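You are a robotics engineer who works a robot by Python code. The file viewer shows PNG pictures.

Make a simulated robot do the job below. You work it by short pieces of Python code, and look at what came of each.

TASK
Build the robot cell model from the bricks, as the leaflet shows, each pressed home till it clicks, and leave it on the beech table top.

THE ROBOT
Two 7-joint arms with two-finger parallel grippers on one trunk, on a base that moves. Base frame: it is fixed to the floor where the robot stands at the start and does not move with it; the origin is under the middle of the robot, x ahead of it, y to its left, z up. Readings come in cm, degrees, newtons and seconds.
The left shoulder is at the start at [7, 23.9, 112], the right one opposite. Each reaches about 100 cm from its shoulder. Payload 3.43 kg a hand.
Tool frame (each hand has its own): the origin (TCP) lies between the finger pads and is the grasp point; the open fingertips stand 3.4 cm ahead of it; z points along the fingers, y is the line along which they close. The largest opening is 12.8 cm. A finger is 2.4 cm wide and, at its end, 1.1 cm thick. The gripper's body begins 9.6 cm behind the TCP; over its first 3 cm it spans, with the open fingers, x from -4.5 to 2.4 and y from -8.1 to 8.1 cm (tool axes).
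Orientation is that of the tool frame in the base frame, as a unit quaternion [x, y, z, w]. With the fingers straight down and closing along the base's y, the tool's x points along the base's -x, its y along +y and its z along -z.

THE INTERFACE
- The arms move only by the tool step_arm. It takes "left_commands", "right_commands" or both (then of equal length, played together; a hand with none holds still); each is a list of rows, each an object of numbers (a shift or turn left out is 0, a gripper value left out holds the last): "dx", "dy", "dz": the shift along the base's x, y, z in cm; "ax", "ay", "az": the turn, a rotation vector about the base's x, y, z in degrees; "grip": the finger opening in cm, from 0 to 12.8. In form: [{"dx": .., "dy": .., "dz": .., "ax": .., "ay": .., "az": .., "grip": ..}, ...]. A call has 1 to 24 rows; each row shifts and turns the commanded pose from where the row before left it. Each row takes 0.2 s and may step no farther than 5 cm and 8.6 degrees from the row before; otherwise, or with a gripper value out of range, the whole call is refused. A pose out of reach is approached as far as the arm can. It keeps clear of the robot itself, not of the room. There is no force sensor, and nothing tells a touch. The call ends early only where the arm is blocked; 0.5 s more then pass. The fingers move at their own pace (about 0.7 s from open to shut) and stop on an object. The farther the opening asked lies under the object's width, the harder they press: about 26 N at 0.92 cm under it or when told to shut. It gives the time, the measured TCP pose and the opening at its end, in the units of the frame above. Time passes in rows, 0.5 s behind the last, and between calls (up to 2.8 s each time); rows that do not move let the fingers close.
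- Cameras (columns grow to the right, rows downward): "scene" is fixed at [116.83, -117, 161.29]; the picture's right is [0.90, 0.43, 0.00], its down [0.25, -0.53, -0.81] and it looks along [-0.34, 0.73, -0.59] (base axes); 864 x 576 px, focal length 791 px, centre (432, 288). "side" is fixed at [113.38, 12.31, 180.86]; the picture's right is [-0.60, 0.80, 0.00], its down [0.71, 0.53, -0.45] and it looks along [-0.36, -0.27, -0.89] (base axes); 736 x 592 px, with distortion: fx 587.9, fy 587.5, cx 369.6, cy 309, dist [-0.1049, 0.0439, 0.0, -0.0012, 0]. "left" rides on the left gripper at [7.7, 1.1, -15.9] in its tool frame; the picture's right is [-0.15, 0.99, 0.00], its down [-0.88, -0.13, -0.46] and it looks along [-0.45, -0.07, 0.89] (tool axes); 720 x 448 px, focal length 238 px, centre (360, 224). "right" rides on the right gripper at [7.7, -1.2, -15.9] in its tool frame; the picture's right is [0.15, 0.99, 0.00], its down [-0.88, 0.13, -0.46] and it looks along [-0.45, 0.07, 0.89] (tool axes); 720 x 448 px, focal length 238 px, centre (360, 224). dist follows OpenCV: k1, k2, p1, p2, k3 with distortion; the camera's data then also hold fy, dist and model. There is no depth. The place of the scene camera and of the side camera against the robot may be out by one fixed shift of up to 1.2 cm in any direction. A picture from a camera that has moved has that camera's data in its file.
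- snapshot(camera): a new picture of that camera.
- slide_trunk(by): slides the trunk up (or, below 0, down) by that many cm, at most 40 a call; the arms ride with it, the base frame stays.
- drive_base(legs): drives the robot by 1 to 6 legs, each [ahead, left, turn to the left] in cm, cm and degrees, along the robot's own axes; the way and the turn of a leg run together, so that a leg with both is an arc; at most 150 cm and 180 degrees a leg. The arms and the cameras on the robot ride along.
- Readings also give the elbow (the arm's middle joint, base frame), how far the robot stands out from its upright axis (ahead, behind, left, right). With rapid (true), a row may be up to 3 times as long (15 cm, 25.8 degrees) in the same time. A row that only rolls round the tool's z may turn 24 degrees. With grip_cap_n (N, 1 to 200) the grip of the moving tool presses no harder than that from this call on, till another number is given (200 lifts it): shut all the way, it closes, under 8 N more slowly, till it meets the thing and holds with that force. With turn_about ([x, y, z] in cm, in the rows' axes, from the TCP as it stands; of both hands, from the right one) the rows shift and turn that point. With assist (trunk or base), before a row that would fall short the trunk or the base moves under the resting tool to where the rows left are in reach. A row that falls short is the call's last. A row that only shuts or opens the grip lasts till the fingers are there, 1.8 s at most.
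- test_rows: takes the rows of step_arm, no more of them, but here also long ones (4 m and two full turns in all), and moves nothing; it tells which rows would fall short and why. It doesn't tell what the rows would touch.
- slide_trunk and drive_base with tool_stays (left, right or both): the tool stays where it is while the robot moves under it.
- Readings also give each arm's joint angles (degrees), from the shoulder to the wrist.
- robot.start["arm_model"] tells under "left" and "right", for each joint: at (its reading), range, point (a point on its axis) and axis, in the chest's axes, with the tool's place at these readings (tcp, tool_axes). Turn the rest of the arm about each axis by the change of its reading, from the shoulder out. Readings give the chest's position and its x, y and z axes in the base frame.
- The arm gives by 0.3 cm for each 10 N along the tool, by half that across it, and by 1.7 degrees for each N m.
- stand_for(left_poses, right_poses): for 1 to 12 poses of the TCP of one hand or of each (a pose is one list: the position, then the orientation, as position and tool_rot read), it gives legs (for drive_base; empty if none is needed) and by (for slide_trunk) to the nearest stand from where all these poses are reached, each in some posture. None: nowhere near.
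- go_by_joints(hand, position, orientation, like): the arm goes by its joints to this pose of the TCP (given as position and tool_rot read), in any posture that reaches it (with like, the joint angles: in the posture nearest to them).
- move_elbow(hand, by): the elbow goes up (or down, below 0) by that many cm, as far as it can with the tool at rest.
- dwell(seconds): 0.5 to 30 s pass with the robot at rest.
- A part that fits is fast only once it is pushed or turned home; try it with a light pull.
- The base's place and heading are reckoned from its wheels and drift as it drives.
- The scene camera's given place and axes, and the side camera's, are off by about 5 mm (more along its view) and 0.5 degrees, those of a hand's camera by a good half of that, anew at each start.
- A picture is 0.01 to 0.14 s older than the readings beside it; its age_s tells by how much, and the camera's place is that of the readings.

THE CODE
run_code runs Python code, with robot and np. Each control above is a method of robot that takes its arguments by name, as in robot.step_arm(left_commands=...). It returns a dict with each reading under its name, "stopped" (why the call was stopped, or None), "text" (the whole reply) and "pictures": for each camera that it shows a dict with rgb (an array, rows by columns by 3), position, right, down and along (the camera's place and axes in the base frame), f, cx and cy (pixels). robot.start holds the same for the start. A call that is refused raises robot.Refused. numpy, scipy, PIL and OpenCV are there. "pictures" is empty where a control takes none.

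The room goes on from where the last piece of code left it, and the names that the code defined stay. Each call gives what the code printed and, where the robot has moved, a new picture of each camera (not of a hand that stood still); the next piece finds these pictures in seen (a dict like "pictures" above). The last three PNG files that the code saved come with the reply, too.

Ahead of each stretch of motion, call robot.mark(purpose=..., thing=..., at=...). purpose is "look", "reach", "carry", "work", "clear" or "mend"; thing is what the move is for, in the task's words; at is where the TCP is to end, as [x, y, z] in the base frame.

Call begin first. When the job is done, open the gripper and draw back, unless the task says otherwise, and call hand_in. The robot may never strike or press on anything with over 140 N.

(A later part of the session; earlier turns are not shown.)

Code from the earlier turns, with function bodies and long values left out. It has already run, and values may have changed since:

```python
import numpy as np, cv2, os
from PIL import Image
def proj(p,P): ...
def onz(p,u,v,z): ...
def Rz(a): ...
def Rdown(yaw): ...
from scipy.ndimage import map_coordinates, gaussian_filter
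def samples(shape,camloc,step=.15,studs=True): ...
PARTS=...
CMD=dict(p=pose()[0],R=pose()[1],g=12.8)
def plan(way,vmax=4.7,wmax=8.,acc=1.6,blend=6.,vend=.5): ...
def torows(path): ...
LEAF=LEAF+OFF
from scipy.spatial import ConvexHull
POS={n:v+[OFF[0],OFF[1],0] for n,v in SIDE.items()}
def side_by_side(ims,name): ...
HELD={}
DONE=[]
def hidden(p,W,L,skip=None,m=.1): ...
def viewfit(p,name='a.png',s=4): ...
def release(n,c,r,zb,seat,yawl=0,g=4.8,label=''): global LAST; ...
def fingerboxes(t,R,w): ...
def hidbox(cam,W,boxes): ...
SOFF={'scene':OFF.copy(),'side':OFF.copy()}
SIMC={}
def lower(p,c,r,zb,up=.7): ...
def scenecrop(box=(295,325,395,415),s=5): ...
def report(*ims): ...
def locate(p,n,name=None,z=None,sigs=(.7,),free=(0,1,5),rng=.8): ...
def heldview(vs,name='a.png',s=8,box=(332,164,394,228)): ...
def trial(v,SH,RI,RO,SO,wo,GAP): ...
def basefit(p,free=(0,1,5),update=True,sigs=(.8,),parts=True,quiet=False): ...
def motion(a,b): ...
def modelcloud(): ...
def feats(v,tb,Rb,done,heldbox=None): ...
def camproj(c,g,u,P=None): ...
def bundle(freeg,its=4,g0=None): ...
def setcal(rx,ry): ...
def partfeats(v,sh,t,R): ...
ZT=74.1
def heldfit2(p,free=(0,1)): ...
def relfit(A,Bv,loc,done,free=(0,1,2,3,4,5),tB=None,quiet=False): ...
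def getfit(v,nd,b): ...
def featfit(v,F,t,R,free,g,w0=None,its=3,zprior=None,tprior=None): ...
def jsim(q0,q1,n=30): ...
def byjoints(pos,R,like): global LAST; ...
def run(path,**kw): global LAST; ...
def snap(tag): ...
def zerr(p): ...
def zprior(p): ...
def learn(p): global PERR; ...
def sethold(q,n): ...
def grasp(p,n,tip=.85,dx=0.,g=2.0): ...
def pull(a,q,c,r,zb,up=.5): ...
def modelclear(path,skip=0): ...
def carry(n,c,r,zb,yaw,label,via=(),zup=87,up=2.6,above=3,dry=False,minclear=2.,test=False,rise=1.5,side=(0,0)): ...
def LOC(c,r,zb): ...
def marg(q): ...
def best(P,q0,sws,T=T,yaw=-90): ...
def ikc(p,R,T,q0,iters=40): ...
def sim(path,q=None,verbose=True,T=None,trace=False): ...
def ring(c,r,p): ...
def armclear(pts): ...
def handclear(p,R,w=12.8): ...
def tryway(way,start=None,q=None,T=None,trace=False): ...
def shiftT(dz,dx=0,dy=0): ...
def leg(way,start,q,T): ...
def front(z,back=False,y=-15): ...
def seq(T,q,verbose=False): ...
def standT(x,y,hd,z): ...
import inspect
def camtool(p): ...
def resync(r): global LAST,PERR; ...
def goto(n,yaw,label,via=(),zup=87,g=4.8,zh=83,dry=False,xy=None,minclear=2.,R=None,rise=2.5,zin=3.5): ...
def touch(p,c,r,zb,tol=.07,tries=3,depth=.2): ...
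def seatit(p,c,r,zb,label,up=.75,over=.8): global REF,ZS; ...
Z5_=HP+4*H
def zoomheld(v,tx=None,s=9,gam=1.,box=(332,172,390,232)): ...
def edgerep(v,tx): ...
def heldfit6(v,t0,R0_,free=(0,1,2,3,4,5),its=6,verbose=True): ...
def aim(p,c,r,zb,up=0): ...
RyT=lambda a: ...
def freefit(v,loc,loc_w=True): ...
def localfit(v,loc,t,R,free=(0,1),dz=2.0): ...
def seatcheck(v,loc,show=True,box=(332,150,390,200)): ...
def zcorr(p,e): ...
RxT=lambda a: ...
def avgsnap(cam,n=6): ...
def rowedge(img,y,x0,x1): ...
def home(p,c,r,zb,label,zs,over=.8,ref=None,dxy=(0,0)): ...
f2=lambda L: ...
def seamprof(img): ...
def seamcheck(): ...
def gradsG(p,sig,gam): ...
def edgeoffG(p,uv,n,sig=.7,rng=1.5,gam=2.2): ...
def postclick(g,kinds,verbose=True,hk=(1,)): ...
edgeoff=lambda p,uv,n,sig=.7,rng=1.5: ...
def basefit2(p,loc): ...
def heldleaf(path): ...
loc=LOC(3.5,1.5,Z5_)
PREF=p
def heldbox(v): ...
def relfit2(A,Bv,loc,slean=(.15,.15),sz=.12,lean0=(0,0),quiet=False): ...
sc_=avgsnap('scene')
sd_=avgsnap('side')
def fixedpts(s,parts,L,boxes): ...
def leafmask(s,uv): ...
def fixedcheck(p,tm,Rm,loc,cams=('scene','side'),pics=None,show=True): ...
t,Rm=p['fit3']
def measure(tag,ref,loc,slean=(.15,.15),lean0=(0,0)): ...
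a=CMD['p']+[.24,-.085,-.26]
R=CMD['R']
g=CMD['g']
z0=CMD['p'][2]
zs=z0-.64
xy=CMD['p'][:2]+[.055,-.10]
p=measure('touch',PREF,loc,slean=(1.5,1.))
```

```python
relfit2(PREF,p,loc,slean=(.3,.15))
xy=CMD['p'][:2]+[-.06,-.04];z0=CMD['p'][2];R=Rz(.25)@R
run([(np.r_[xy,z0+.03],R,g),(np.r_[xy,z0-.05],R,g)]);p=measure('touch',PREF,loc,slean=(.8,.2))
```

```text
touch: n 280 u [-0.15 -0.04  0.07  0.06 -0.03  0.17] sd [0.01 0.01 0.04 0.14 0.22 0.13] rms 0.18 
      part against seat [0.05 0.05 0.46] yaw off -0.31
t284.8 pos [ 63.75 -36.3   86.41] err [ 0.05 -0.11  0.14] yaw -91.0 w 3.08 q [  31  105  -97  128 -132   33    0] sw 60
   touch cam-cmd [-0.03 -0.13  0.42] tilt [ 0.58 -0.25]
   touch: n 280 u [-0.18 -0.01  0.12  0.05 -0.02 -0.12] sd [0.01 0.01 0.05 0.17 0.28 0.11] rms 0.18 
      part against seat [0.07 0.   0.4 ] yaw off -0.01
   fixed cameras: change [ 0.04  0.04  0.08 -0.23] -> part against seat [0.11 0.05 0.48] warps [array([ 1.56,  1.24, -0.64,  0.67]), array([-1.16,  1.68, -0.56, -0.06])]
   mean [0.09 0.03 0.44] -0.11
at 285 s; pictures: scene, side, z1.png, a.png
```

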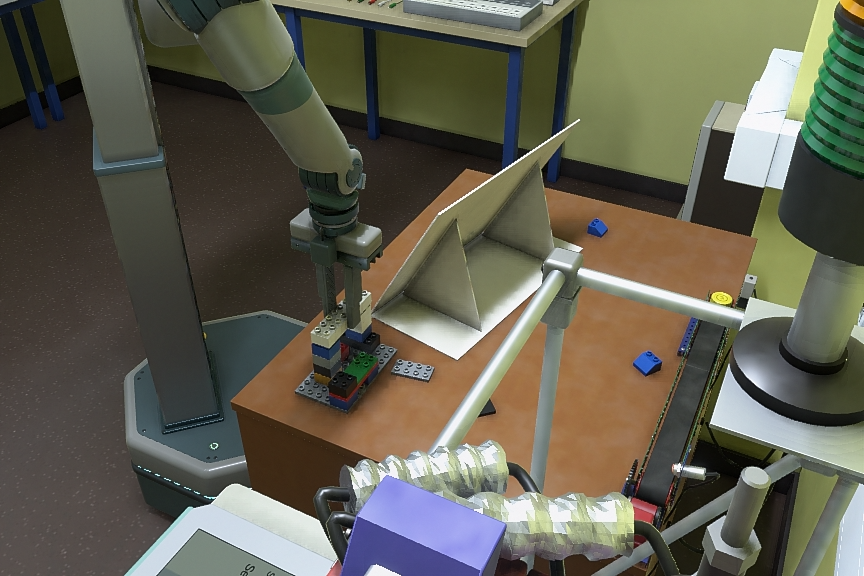

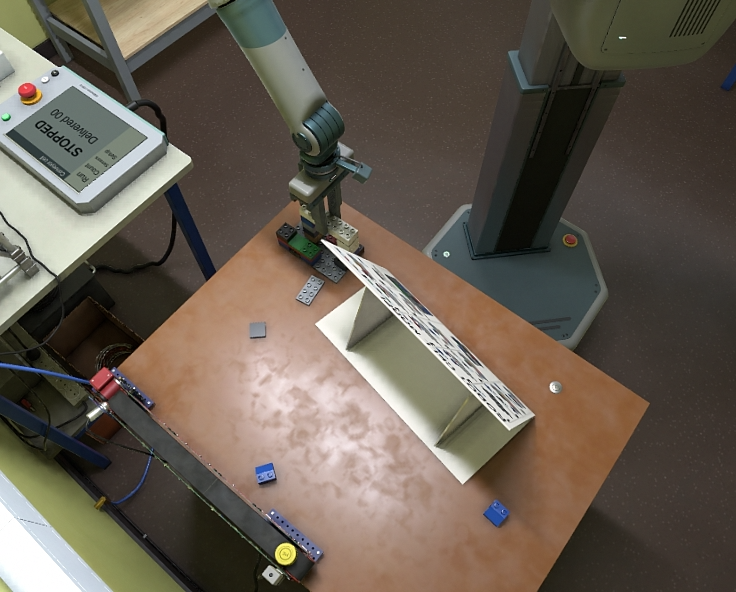

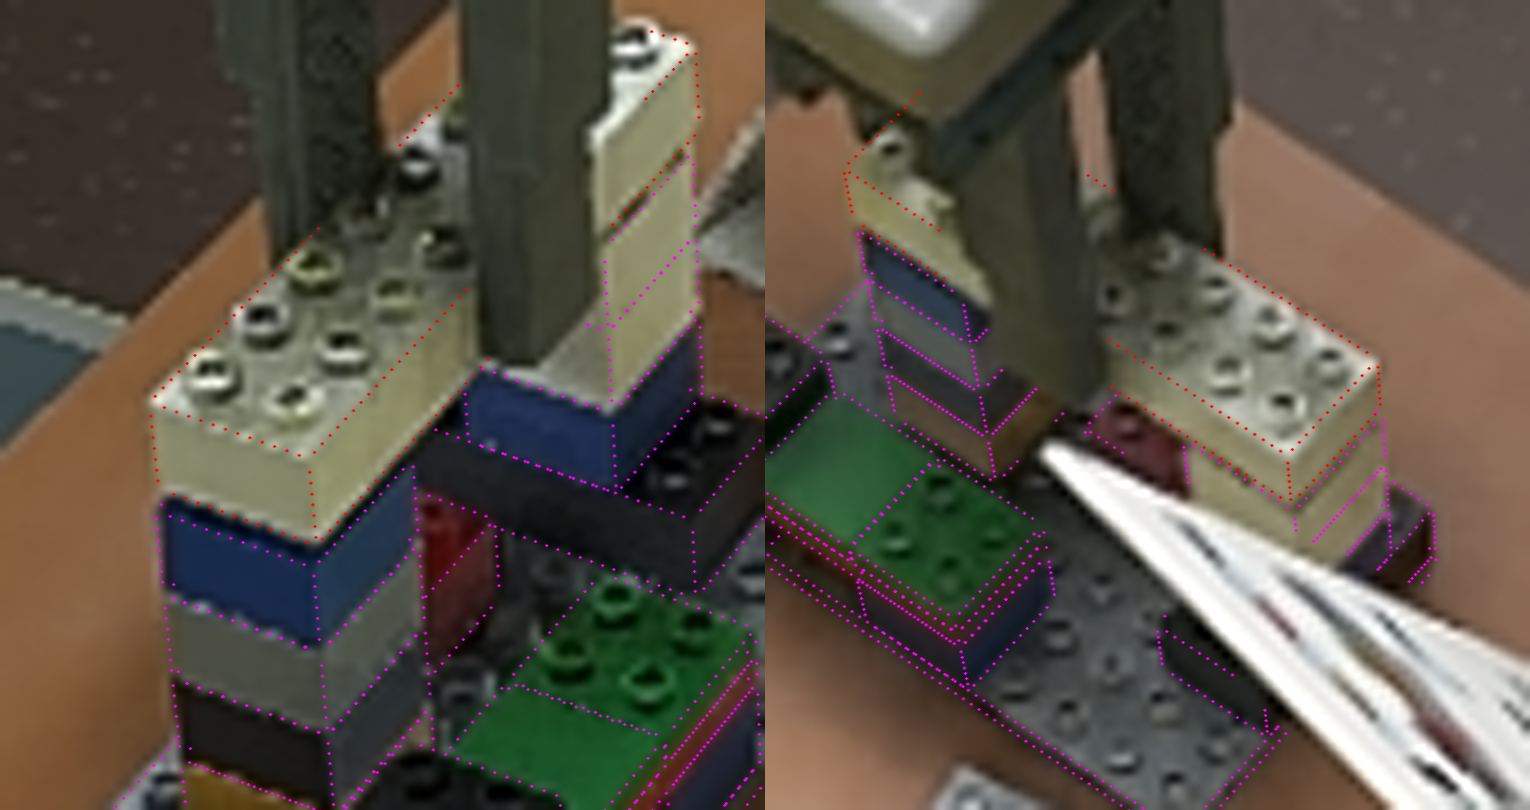

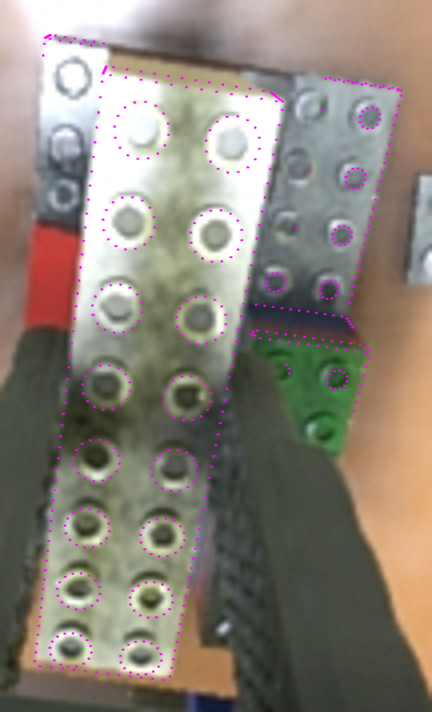

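```python
sc2=avgsnap('scene',8);sd2=avgsnap('side',8)
def zz(im,box,k=14): x0,y0,x1,y1=box;return cv2.resize(im[y0:y1,x0:x1].astype(np.uint8),None,fx=k,fy=k,interpolation=cv2.INTER_CUBIC)
Image.fromarray(np.hstack([zz(sc2['rgb'],(305,320,345,365)),zz(sc2['rgb'],(348,287,380,332)),zz(sd2['rgb'],(330,218,368,263))])).save('z1.png')
def edgeprof(s,A,B,ds=np.arange(-3,3.01,.25),gam=2.2,warp=None):
    W=A+np.linspace(0,1,30)[:,None]*(B-A);uv=proj(s,W)+(0 if warp is None else warp);t=uv[-1]-uv[0];t/=np.linalg.norm(t);n=np.array([-t[1],t[0]]);n*=np.sign(n[1]) if abs(n[1])>.3 else np.sign(n[0])
    im=((s['rgb']/255)**gam).mean(2);return np.array([map_coordinates(im,[(uv+d*n)[:,1],(uv+d*n)[:,0]],order=1).mean() for d in ds]),n
t,Rm=p['fit3'];Wm=lambda x,y,z:t+Rm@np.array([x,y,z])   # model frame: x along cols (to the left), y toward the front
for nm,s,cam,wp in (('scene now',sc2,'scene',(1.56,1.24)),('side now',sd2,'side',(-1.16,1.68))):
    s=dict(s);s['position']=np.array(s['position'],float)+SOFF[cam]
    for k in('right','down','along'): s[k]=np.array(s[k],float)
    for lab,A,B in (('left tower +x face',Wm(5.4,0,Z5_),Wm(7.5,0,Z5_)),('left tower +y face',Wm(8,.5,Z5_),Wm(8,2.7,Z5_))):
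        if cam=='scene' and '+y' in lab: continue
        pr,n=edgeprof(s,A,B,warp=np.array(wp));base=.5*(pr[:4].mean()+pr[-4:].mean())
        sx=(proj(s,A+([-.1,0,0] if '+x' in lab else [0,-.1,0]))-proj(s,A))[0]@n/.1;sz=(proj(s,A+[0,0,.1])-proj(s,A))[0]@n/.1
        print(nm,lab,np.round(pr/base,2),'deficit px',round(((1-pr/base)).sum()*.25,2),'px/cm inward',round(sx,2),'px/cm up',round(sz,2))
```

```text
scene now left tower +x face [0.98 1.   1.02 1.03 1.03 0.98 0.87 0.71 0.56 0.48 0.5  0.6  0.76 0.93 1.05 1.1  1.11 1.1  1.09 1.07 1.05 1.03 1.   0.98 0.96] deficit px 0.51 px/cm inward -5.16 px/cm up -3.55
side now left tower +x face [0.98 0.99 1.01 1.04 1.05 1.06 1.05 1.   0.91 0.79 0.68 0.63 0.65 0.74 0.85 0.95 1.02 1.06 1.07 1.06 1.04 1.03 1.01 0.98 0.96] deficit px 0.34 px/cm inward -4.51 px/cm up -2.25
side now left tower +y face [1.05 1.05 1.06 1.07 1.07 1.05 1.01 0.95 0.86 0.76 0.68 0.64 0.66 0.72 0.81 0.9  0.96 0.98 0.98 0.97 0.96 0.95 0.95 0.94 0.94] deficit px 0.51 px/cm inward -4.66 px/cm up -2.0
at 285 s; pictures: z1.png
```

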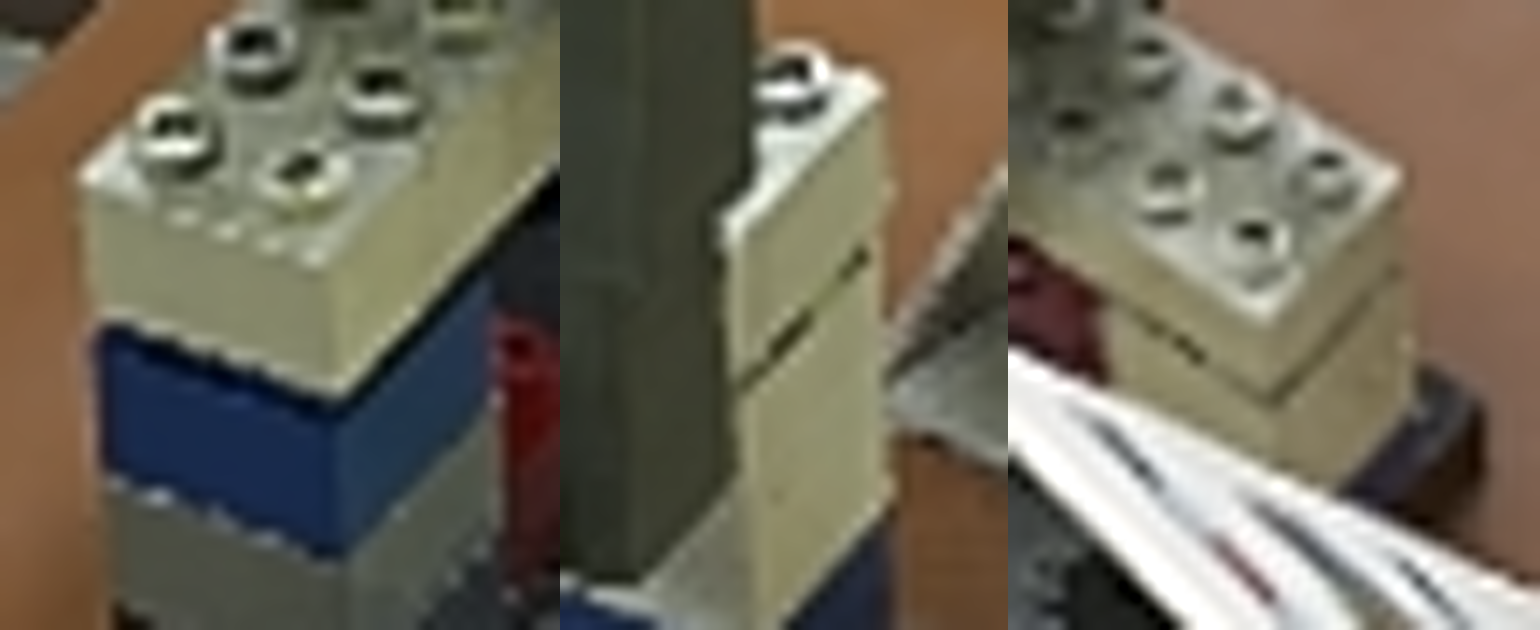

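```python
def seams(p,wps):
    t,Rm=p['fit3'];Wm=lambda x,y,z:t+Rm@np.array([x,y,z]);out=[]
    for cam,wp in zip(('scene','side'),wps):
        s=avgsnap(cam,6);s['position']=np.array(s['position'],float)+SOFF[cam]
        for k in('right','down','along'): s[k]=np.array(s[k],float)
        for lab,A,B in (('+x',Wm(5.4,0,Z5_),Wm(7.5,0,Z5_)),('+y',Wm(8,.5,Z5_),Wm(8,2.7,Z5_))):
            if cam=='scene' and lab=='+y': continue
            pr,n=edgeprof(s,A,B,warp=np.array(wp));base=.5*(pr[:4].mean()+pr[-4:].mean());out.append((cam,lab,round(float(((1-pr/base)).sum()*.25),2)))
    print('   seams',out)
xy=CMD['p'][:2]+[-.01,0];z0=CMD['p'][2]
run([(np.r_[xy,z0+.3],R,g),(np.r_[xy,z0+.45],R,g),(np.r_[xy,z0+.3],R,g),(np.r_[xy,z0+.12],R,g),(np.r_[xy,z0],R,g)]);p=measure('touch',PREF,loc,slean=(.8,.2));seams(p,((1.2,1.),(-.9,1.5)))
```

```text
t286.0 pos [ 63.65 -36.28  86.48] err [-0.04 -0.09  0.21] yaw -90.6 w 3.08 q [  31  104  -97  128 -132   34    0] sw 60
   touch cam-cmd [-0.06 -0.15  0.4 ] tilt [0.43 0.11]
   touch: n 284 u [-0.11 -0.04  0.13  0.04 -0.27  0.09] sd [0.02 0.01 0.05 0.17 0.23 0.11] rms 0.17 
      part against seat [ 0.01 -0.01  0.38] yaw off 0.25
   fixed cameras: change [ 0.01  0.06 -0.01 -0.24] -> part against seat [0.02 0.05 0.36] warps [array([ 1.78,  1.17, -0.7 ,  0.97]), array([-1.  ,  1.79, -0.5 , -0.17])]
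   mean [0.01 0.02 0.37] 0.15
   seams [('scene', '+x', 0.87), ('side', '+x', 0.74), ('side', '+y', 0.52)]
at 286 s; pictures: scene, side, z1.png, a.png
```

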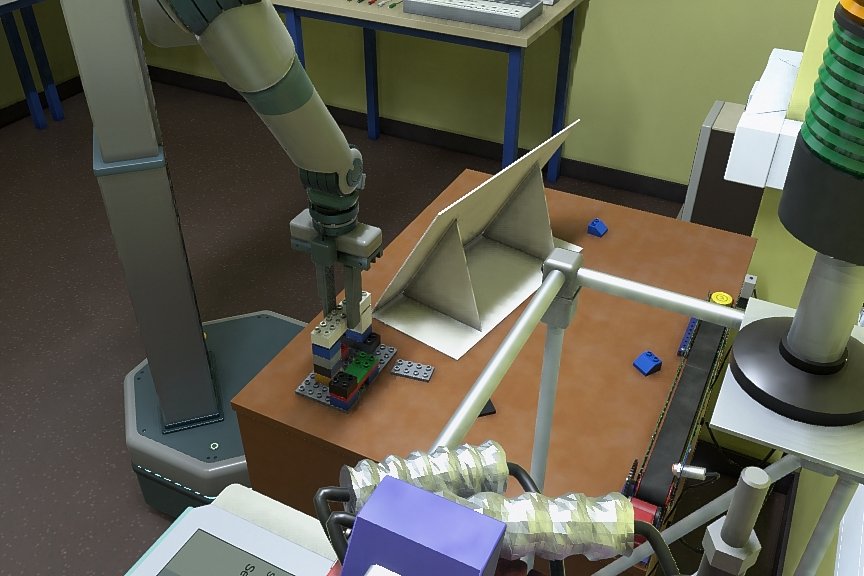

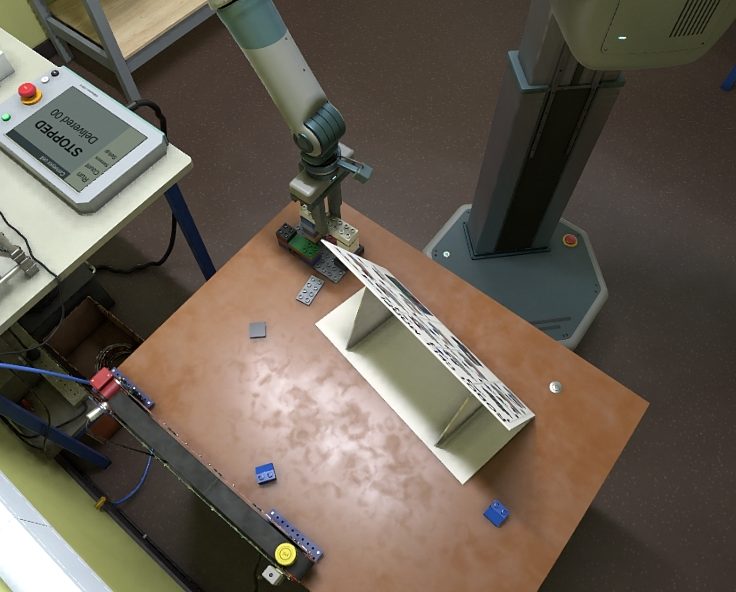

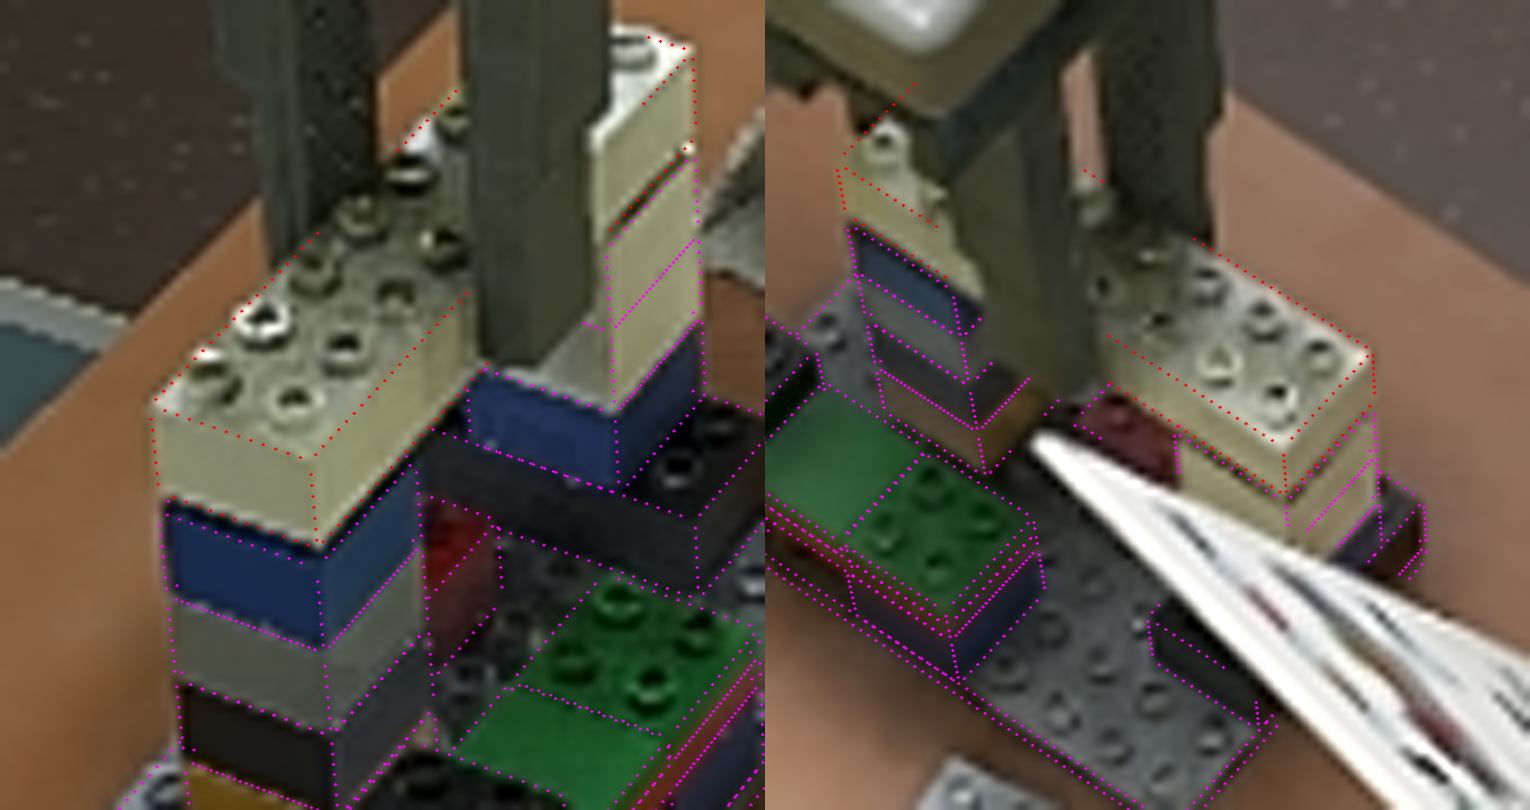

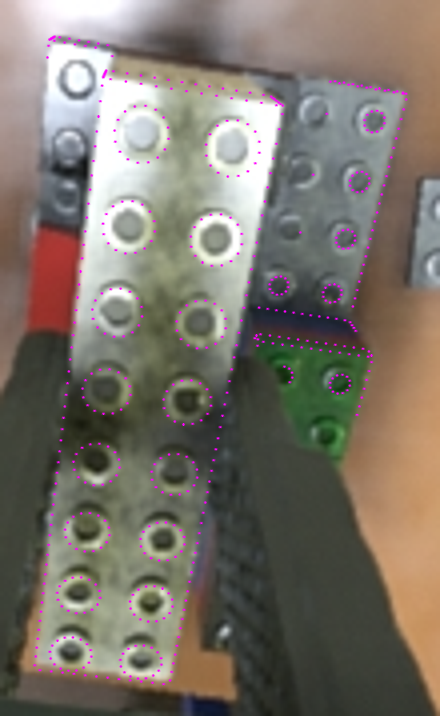

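```python
zs=86.1;xy=CMD['p'][:2].copy();robot.mark(purpose='work',thing='white 2x8 beam',at=[63.7,-36.3,86.1])
run([(np.r_[xy,z],R,g) for z in (85.95,85.6,85.25,85.25)]);q=measure('press',PREF,loc,slean=(2,1));seams(q,((1.2,1.),(-.9,1.5)));heldfit6(q,HELD['t'],HELD['R'],free=(0,1,2,3,5))
```

```text
t286.9 pos [ 63.59 -36.3   86.02] err [-0.1  -0.11  0.77] yaw -90.6 w 3.09 q [  31  104  -97  127 -132   33    1] sw 61
   press cam-cmd [ 0.07 -0.21  0.85] tilt [ 0.36 -0.11]
   press: n 278 u [ 0.01 -0.04 -0.03  0.07 -0.02 -0.11] sd [0.01 0.01 0.05 0.3  0.27 0.08] rms 0.17 
      part against seat [-0.02 -0.04 -0.04] yaw off 0.26
   fixed cameras: change [ 0.01  0.12  0.05 -0.37] -> part against seat [-0.01  0.07  0.01] warps [array([ 0.9 ,  0.03, -0.54,  0.52]), array([-0.53,  0.97, -0.24, -0.13])]
   mean [-0.01  0.02 -0.02] 0.11
   seams [('scene', '+x', -0.04), ('side', '+x', -0.11), ('side', '+y', 0.04)]
press [-0.06 -0.01  3.74] rot(tool) [0.   0.16 0.  ] 0.243
at 287 s; pictures: scene, right, side, z1.png, a.png
```

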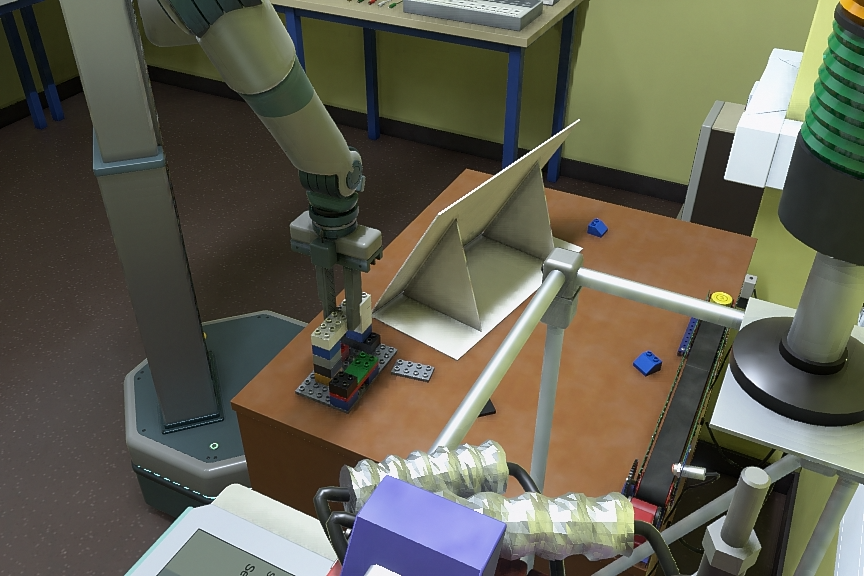

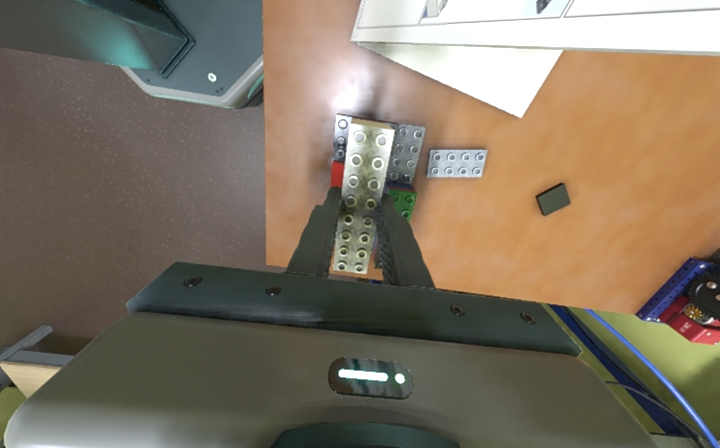

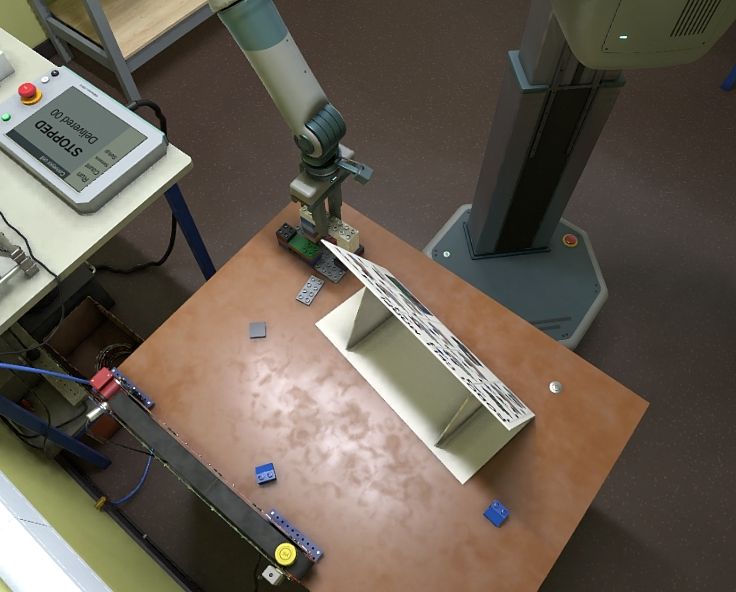

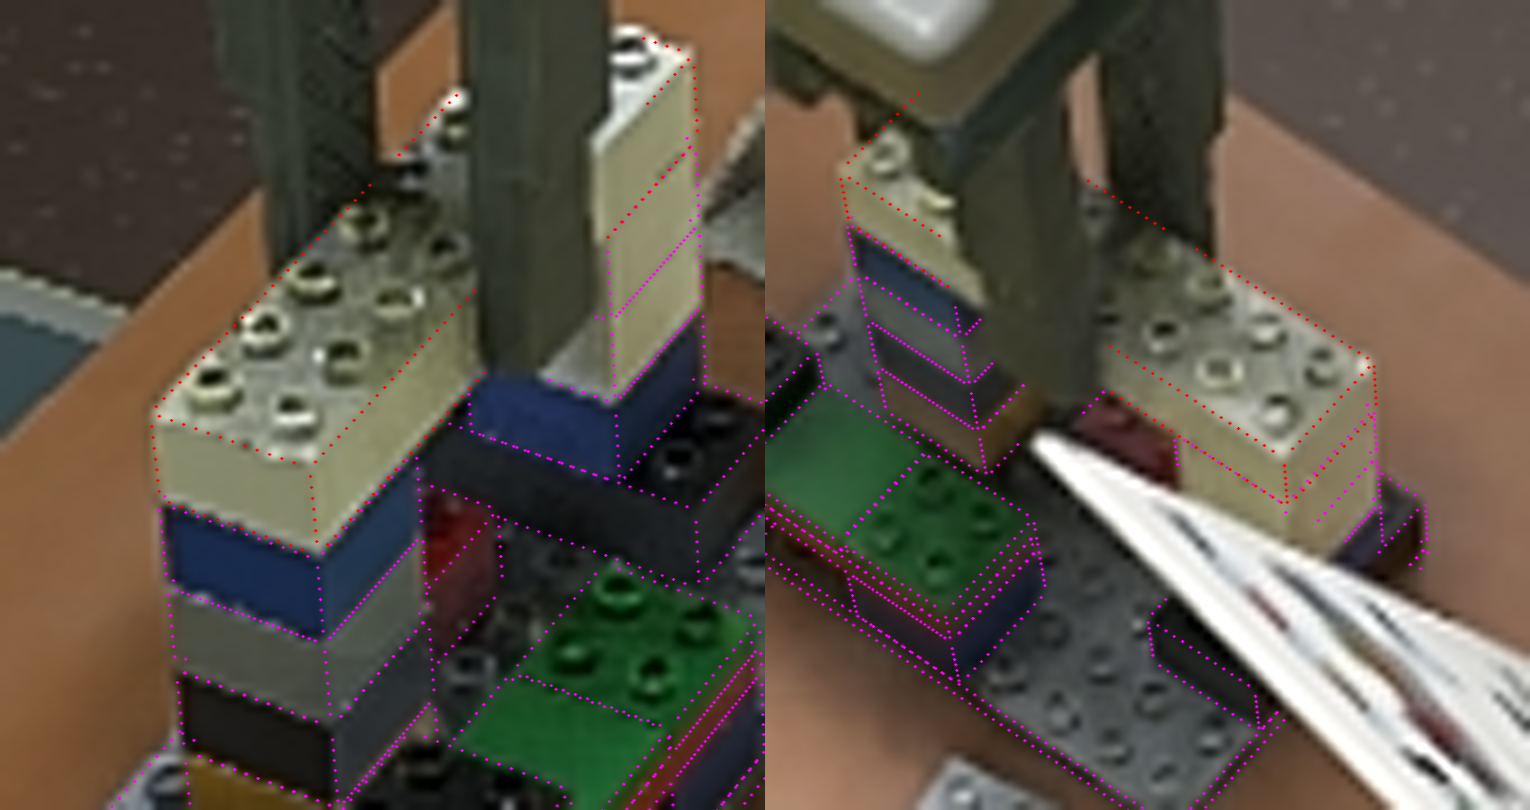

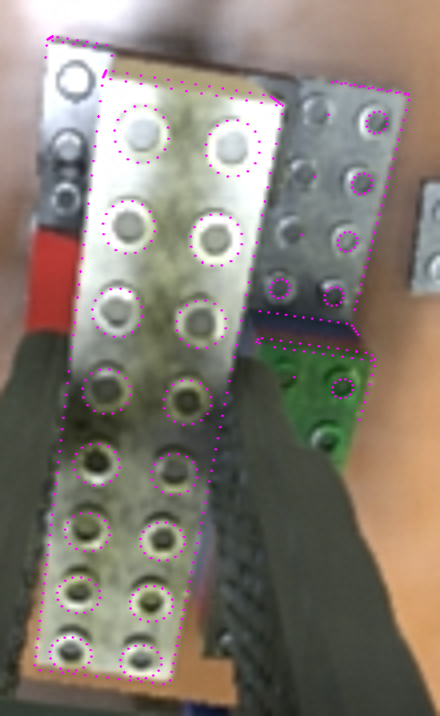

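```python
a=np.r_[xy,86.02]
run([(a+[0,0,-.1],R,g),(a+[0,0,.5],R,g)]);q2=snap('pull');s,sh,cc=motion(q,q2) if 'loc' in q else (None,None,None)
tq,Rq=q['fit3'];q2['fit3']=None;t,Rm,d,dy,W=relfit2(q,q2,loc,slean=(2,1),sz=1.);print('model rose',t[2]-tq[2],'hand rose',q2['tp'][2]-q['tp'][2],q2['t'][2]-q['t'][2]);q2['fit3']=(t,Rm)
Image.fromarray(scenecrop((285,285,405,415),6)).save('a.png')
```

```text
t288.0 pos [ 63.67 -36.37  86.53] err [-0.02 -0.18  0.01] yaw -90.6 w 3.08 q [  30  105  -97  128 -132   33    0] sw 60
   pull cam-cmd [ 0.23 -0.12  0.1 ] tilt [ 0.51 -0.14]
   pull: n 422 u [ 0.14  0.1   0.51 -0.    0.04  0.14] sd [0.01 0.01 0.02 0.17 0.2  0.06] rms 0.1 
      part against seat [-0.   -0.05 -0.03] yaw off 0.24
model rose 0.5108423462102536 hand rose 0.5100000000000051 0.5234553847807888
at 288 s; pictures: scene, right, side, a.png
```

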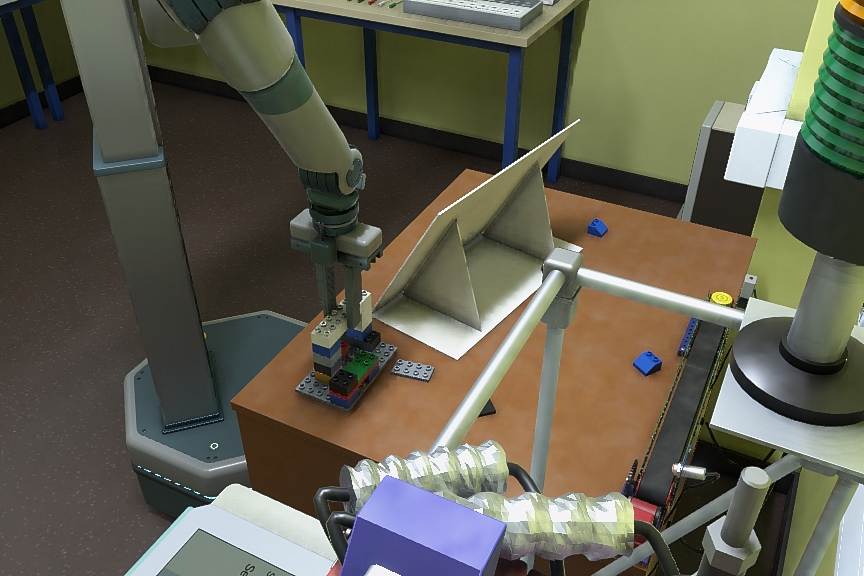

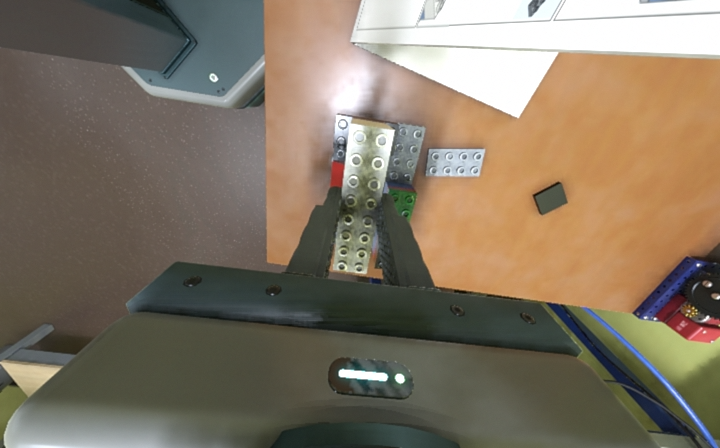

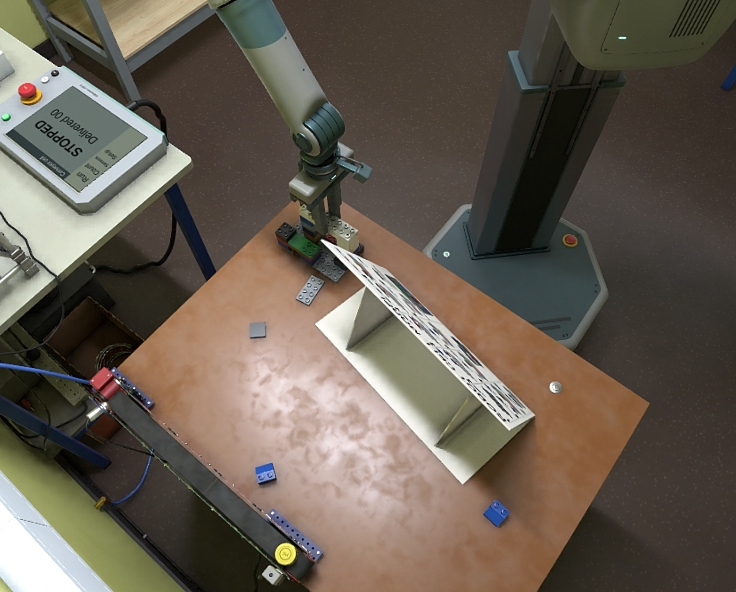

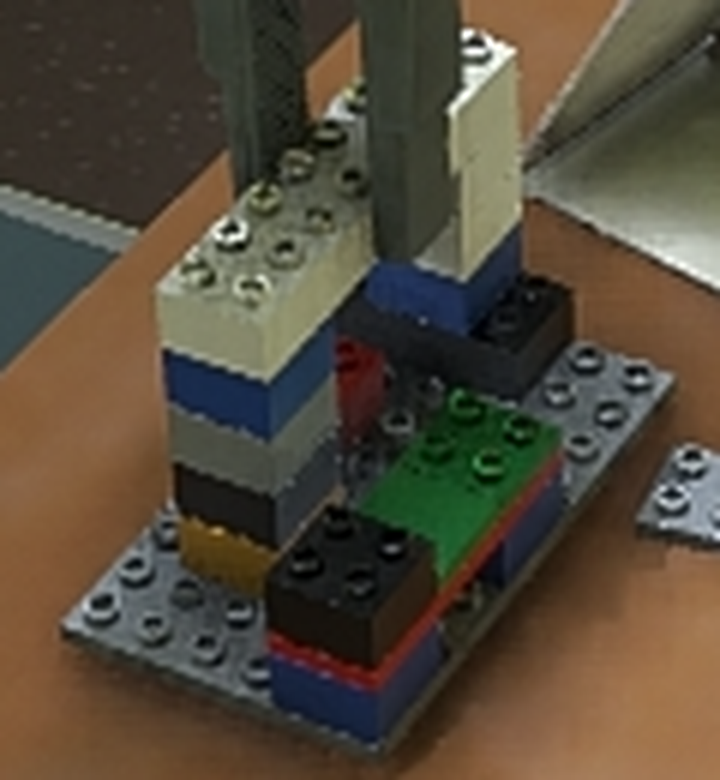

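```python
release('beam',3.5,1.5,Z5_,np.r_[xy,86.0],yawl=0,label='white 2x8 beam')
p=snap('after');im=locate(p,'gplate');im2=locate(p,'btile');print(PARTS['gplate'],PARTS['btile'])
a=np.array(p['rgb']).copy();a=cv2.resize(a,None,fx=2,fy=2,interpolation=cv2.INTER_CUBIC)
for u,v in proj(p,LEAF[(LEAF-p['position'])@p['along']>1]):
    if 0<u<720 and 0<v<448: cv2.circle(a,(int(u*2+.5),int(v*2+.5)),2,(255,0,255),-1)
Image.fromarray(a[:520,500:]).save('z1.png');side_by_side([im,im2],'a.png')
E_=LEAF[LEAF[:,1]<-24];print(len(LEAF));
for z in (76,80,84,88,92,96,100): 
    e=E_[np.abs(E_[:,2]-z)<1.01];print(z,e[e[:,1].argmin()] if len(e) else None)
```

```text
released beam 4.77 None
   after cam-cmd [ 0.15 -0.12  0.24] tilt [ 0.65 -0.11]
gplate at [ 74.49 -33.27   7.89] moved [-0.02  0.01  0.01] scores [11.5, 11.5, 7.1]
btile at [ 87.75 -35.91  42.01] moved [-0.21  0.06 -0.51] scores [13.4, 13.4, 10.2]
(('plate', 4, 2), 74.9, -31.7, 8) (('tile', 2, 2), 87.9, -34.2, 42)
1333
76 [ 62.39 -24.3   76.79]
80 [ 64.35 -24.7   80.24]
84 [ 66.8  -25.2   84.56]
88 [ 69.25 -25.7   88.88]
92 [ 71.21 -26.1   92.33]
96 [ 73.66 -26.6   96.65]
100 [ 75.62 -27.   100.1 ]
at 289 s; pictures: scene, right, side, z1.png, a.png
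```

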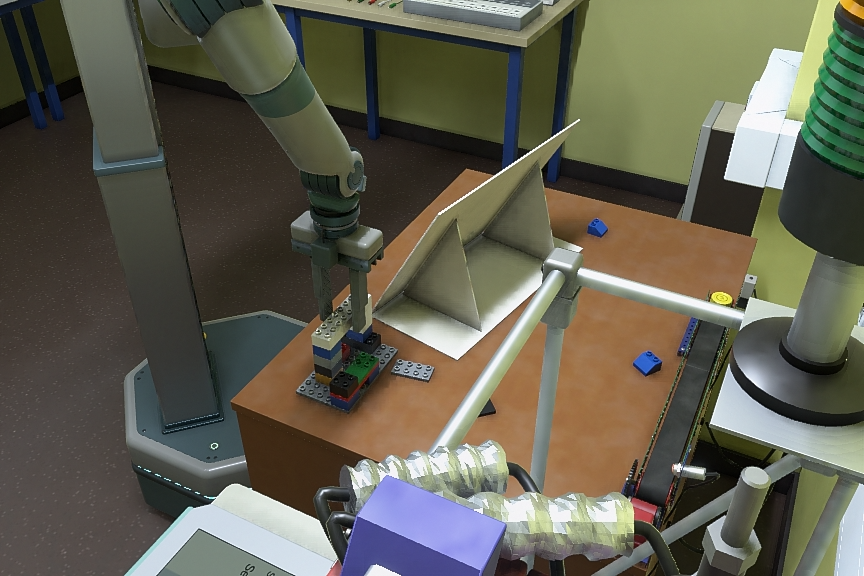

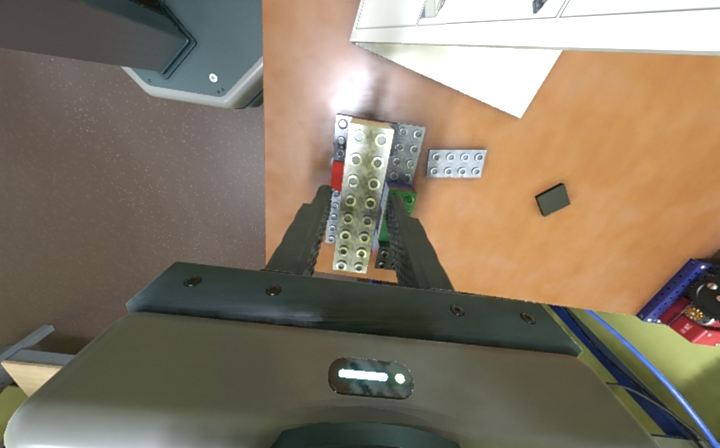

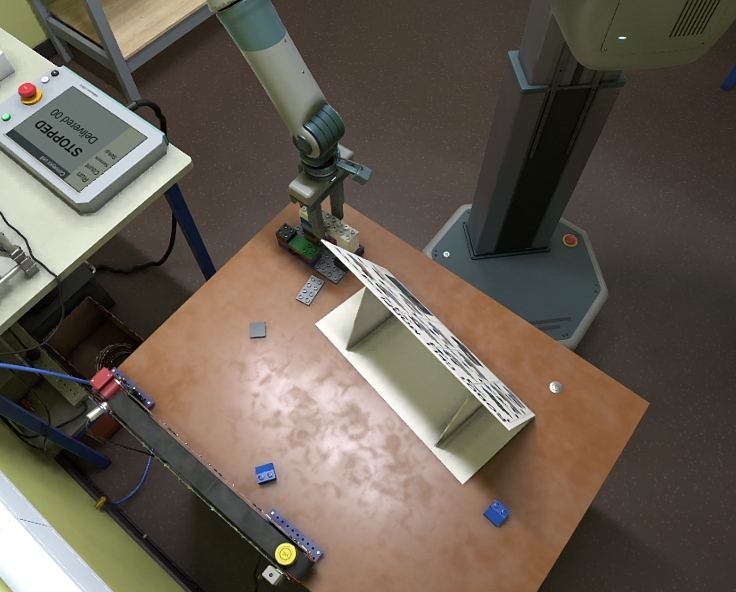

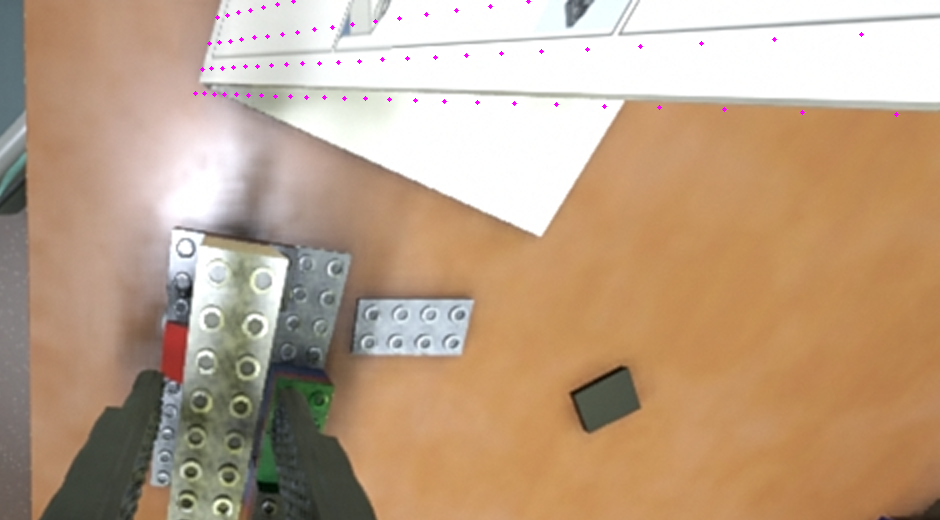

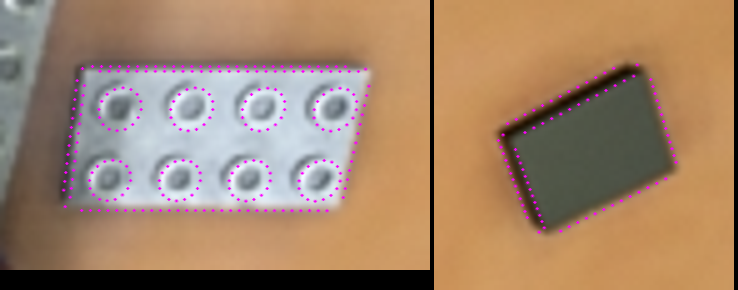

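```python
v=POS['gplate'];Rg=Rdown(v[2]);off=2.8;tg=np.r_[v[:2],0]-off*Rg[:,1];print(tg,onz(p,520,118,ZT) if onz.__code__.co_argcount>3 else onz(p,(520,118),ZT))
wg=3.2+2*off+1.4
way=[(CMD['p']+[0,0,2],CMD['R'],CMD['g']),(np.r_[CMD['p'][:2],90],None,None),([69,-40,90],Rdown(-45),None),([75.3,-39.5,88],Rg,wg),([tg[0]+.1,tg[1]-.8,84.5],None,None),([tg[0],tg[1],82.],None,None)]
path=plan(way,wmax=8.4);q_=sim(path,trace=True);print(modelclear(path,skip=2))
dn=[(np.r_[tg[:2],z],Rg,wg) for z in (80.5,79,77.5)];sim(dn,q=q_);sv=dict(CMD);CMD.update(p=path[-1][0],R=Rg,g=wg);print(modelclear(dn));CMD.update(sv)
print(robot.test_rows(right_commands=torows(path[::-2][::-1]+dn))['text'])
```

```text
[ 74.87 -36.04   0.  ] [ 80.04 -27.67  74.1 ]
     [ 63.69 -36.19  87.53] -91 [  30  105  -95  128 -129   34   -2] [ 60.93 -53.28 140.15] 0.0 7.5
     [ 63.69 -36.19  88.99] -85 [  29  107  -93  130 -127   34   -9] [ 60.46 -53.34 141.52] 0.0 7.1
     [ 64.52 -36.78  89.81] -76 [  26  109  -90  129 -124   33  -20] [ 60.36 -53.11 142.69] 0.0 6.8
     [ 65.65 -37.6   89.98] -68 [  23  109  -87  127 -121   31  -31] [ 60.6  -52.72 143.37] 0.0 6.6
     [ 66.81 -38.41  89.99] -60 [  20  109  -85  125 -118   29  -43] [ 60.96 -52.27 143.85] 0.0 6.5
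     [ 68.05 -39.07  89.9 ] -52 [  17  110  -83  123 -115   27  -54] [ 61.44 -51.78 144.12] 0.0 6.3
     [ 69.21 -39.48  89.73] -44 [  15  109  -80  120 -111   26  -65] [ 61.93 -51.35 144.15] 0.0 6.2
     [ 70.08 -39.67  89.56] -36 [  12  109  -78  119 -109   25  -75] [ 62.38 -50.98 144.09] 0.0 6.1
     [ 70.95 -39.76  89.35] -28 [  10  109  -76  117 -106   25  -86] [ 62.81 -50.65 143.91] 0.0 6.0
     [ 71.82 -39.77  89.1 ] -20 [   9  108  -74  116 -104   25  -96] [ 63.19 -50.4  143.62] 0.0 6.0
     [ 72.68 -39.7   88.82] -11 [   8  108  -72  114 -101   25 -106] [ 63.53 -50.21 143.23] 0.0 5.8
     [ 73.5  -39.56  88.46] -3 [   7  107  -71  113  -99   25 -116] [ 63.83 -50.09 142.71] 0.0 5.5
     [ 74.24 -39.33  88.  ] 5 [   6  106  -70  111  -98   26 -126] [ 64.11 -50.02 142.04] 0.0 5.0
     [ 75.02 -38.75  87.05] 8 [   6  104  -68  110  -98   27 -129] [ 64.44 -50.05 140.71] 0.0 4.4
     [ 75.02 -37.24  84.86] 8 [   6  100  -67  109 -103   30 -125] [ 64.95 -50.08 138.08] 0.0 2.9
     [ 74.91 -36.36  82.97] 8 [   6   97  -67  108 -106   31 -122] [ 65.26 -50.04 135.95] 0.0 2.4
     [ 74.87 -36.04  82.  ] 8 [   6   96  -66  107 -107   31 -121] [ 65.38 -49.99 134.9 ] 0.0 2.3
rows 17 clear {'up': 26.5, 'fore': 6.3, 'fing': 3.7, 'body': 2.3, 'cam': 8.1, 'fl': 4.8} margin 14 j 4 end q [   6   96  -66  107 -107   31 -121] sw 54 err 0.01
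1.4
rows 3 clear {'up': 23.1, 'fore': 4.8, 'fing': 4.2, 'body': 2.6, 'cam': 8.1, 'fl': 4.8} margin 39 j 4 end q [   6   90  -67  102 -109   31 -121] sw 53 err 0.0
3.8
every row is in reach
at 289 s; pictures: scene, side
```

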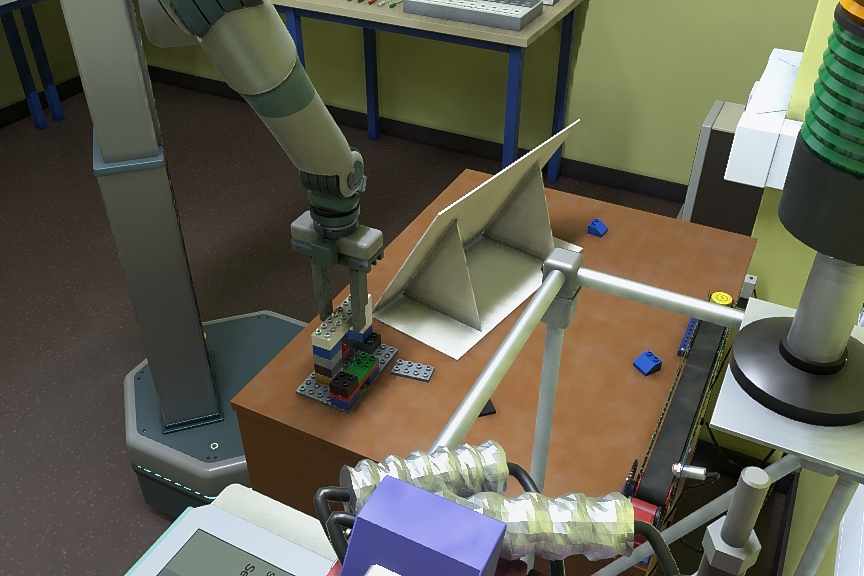

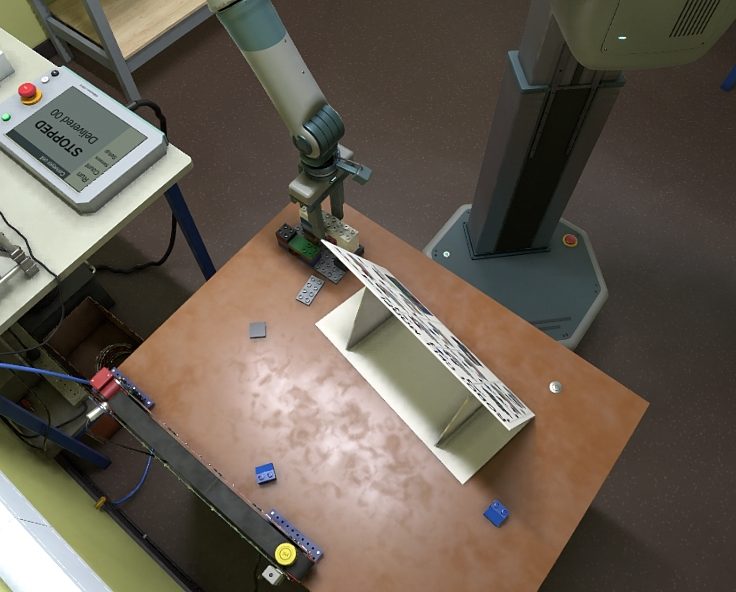

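```python
way=[(CMD['p']+[0,0,2.2],CMD['R'],CMD['g']),(np.r_[CMD['p'][:2],90.3],None,None),([69,-37.8,90.3],Rdown(-45),None),([75.3,-37.8,88],Rg,wg),([tg[0]+.1,tg[1]-.5,84.5],None,None),([tg[0],tg[1],82.],None,None)]
path=plan(way,wmax=8.4);q_=sim(path);cl=modelclear(path,skip=2);print(cl);assert min(SIMC.values())>2 and cl>1.2
robot.mark(purpose='reach',thing='grey 2x4 plate',at=[float(tg[0]),float(tg[1]),77.5]);run(path);p=snap('h_gplate');im=locate(p,'gplate');Image.fromarray(im).save('a.png')
```

```text
rows 17 clear {'up': 26.5, 'fore': 6.3, 'fing': 3.6, 'body': 2.3, 'cam': 8.1, 'fl': 4.8} margin 14 j 4 end q [   8   96  -68  107 -107   31 -122] sw 54 err 0.01
1.4
t292.9 pos [ 74.9  -36.13  82.01] err [ 0.03 -0.09  0.01] yaw 7.9 w 10.18 q [  10   96  -70  107 -107   30 -122] sw 54
   h_gplate cam-cmd [-0.01 -0.1   0.23] tilt [ 0.16 -0.14]
gplate at [ 74.41 -33.22   7.18] moved [-0.08  0.06 -0.71] scores [10.3, 10.3, 6.9]
at 293 s; pictures: scene, right, side, a.png
```

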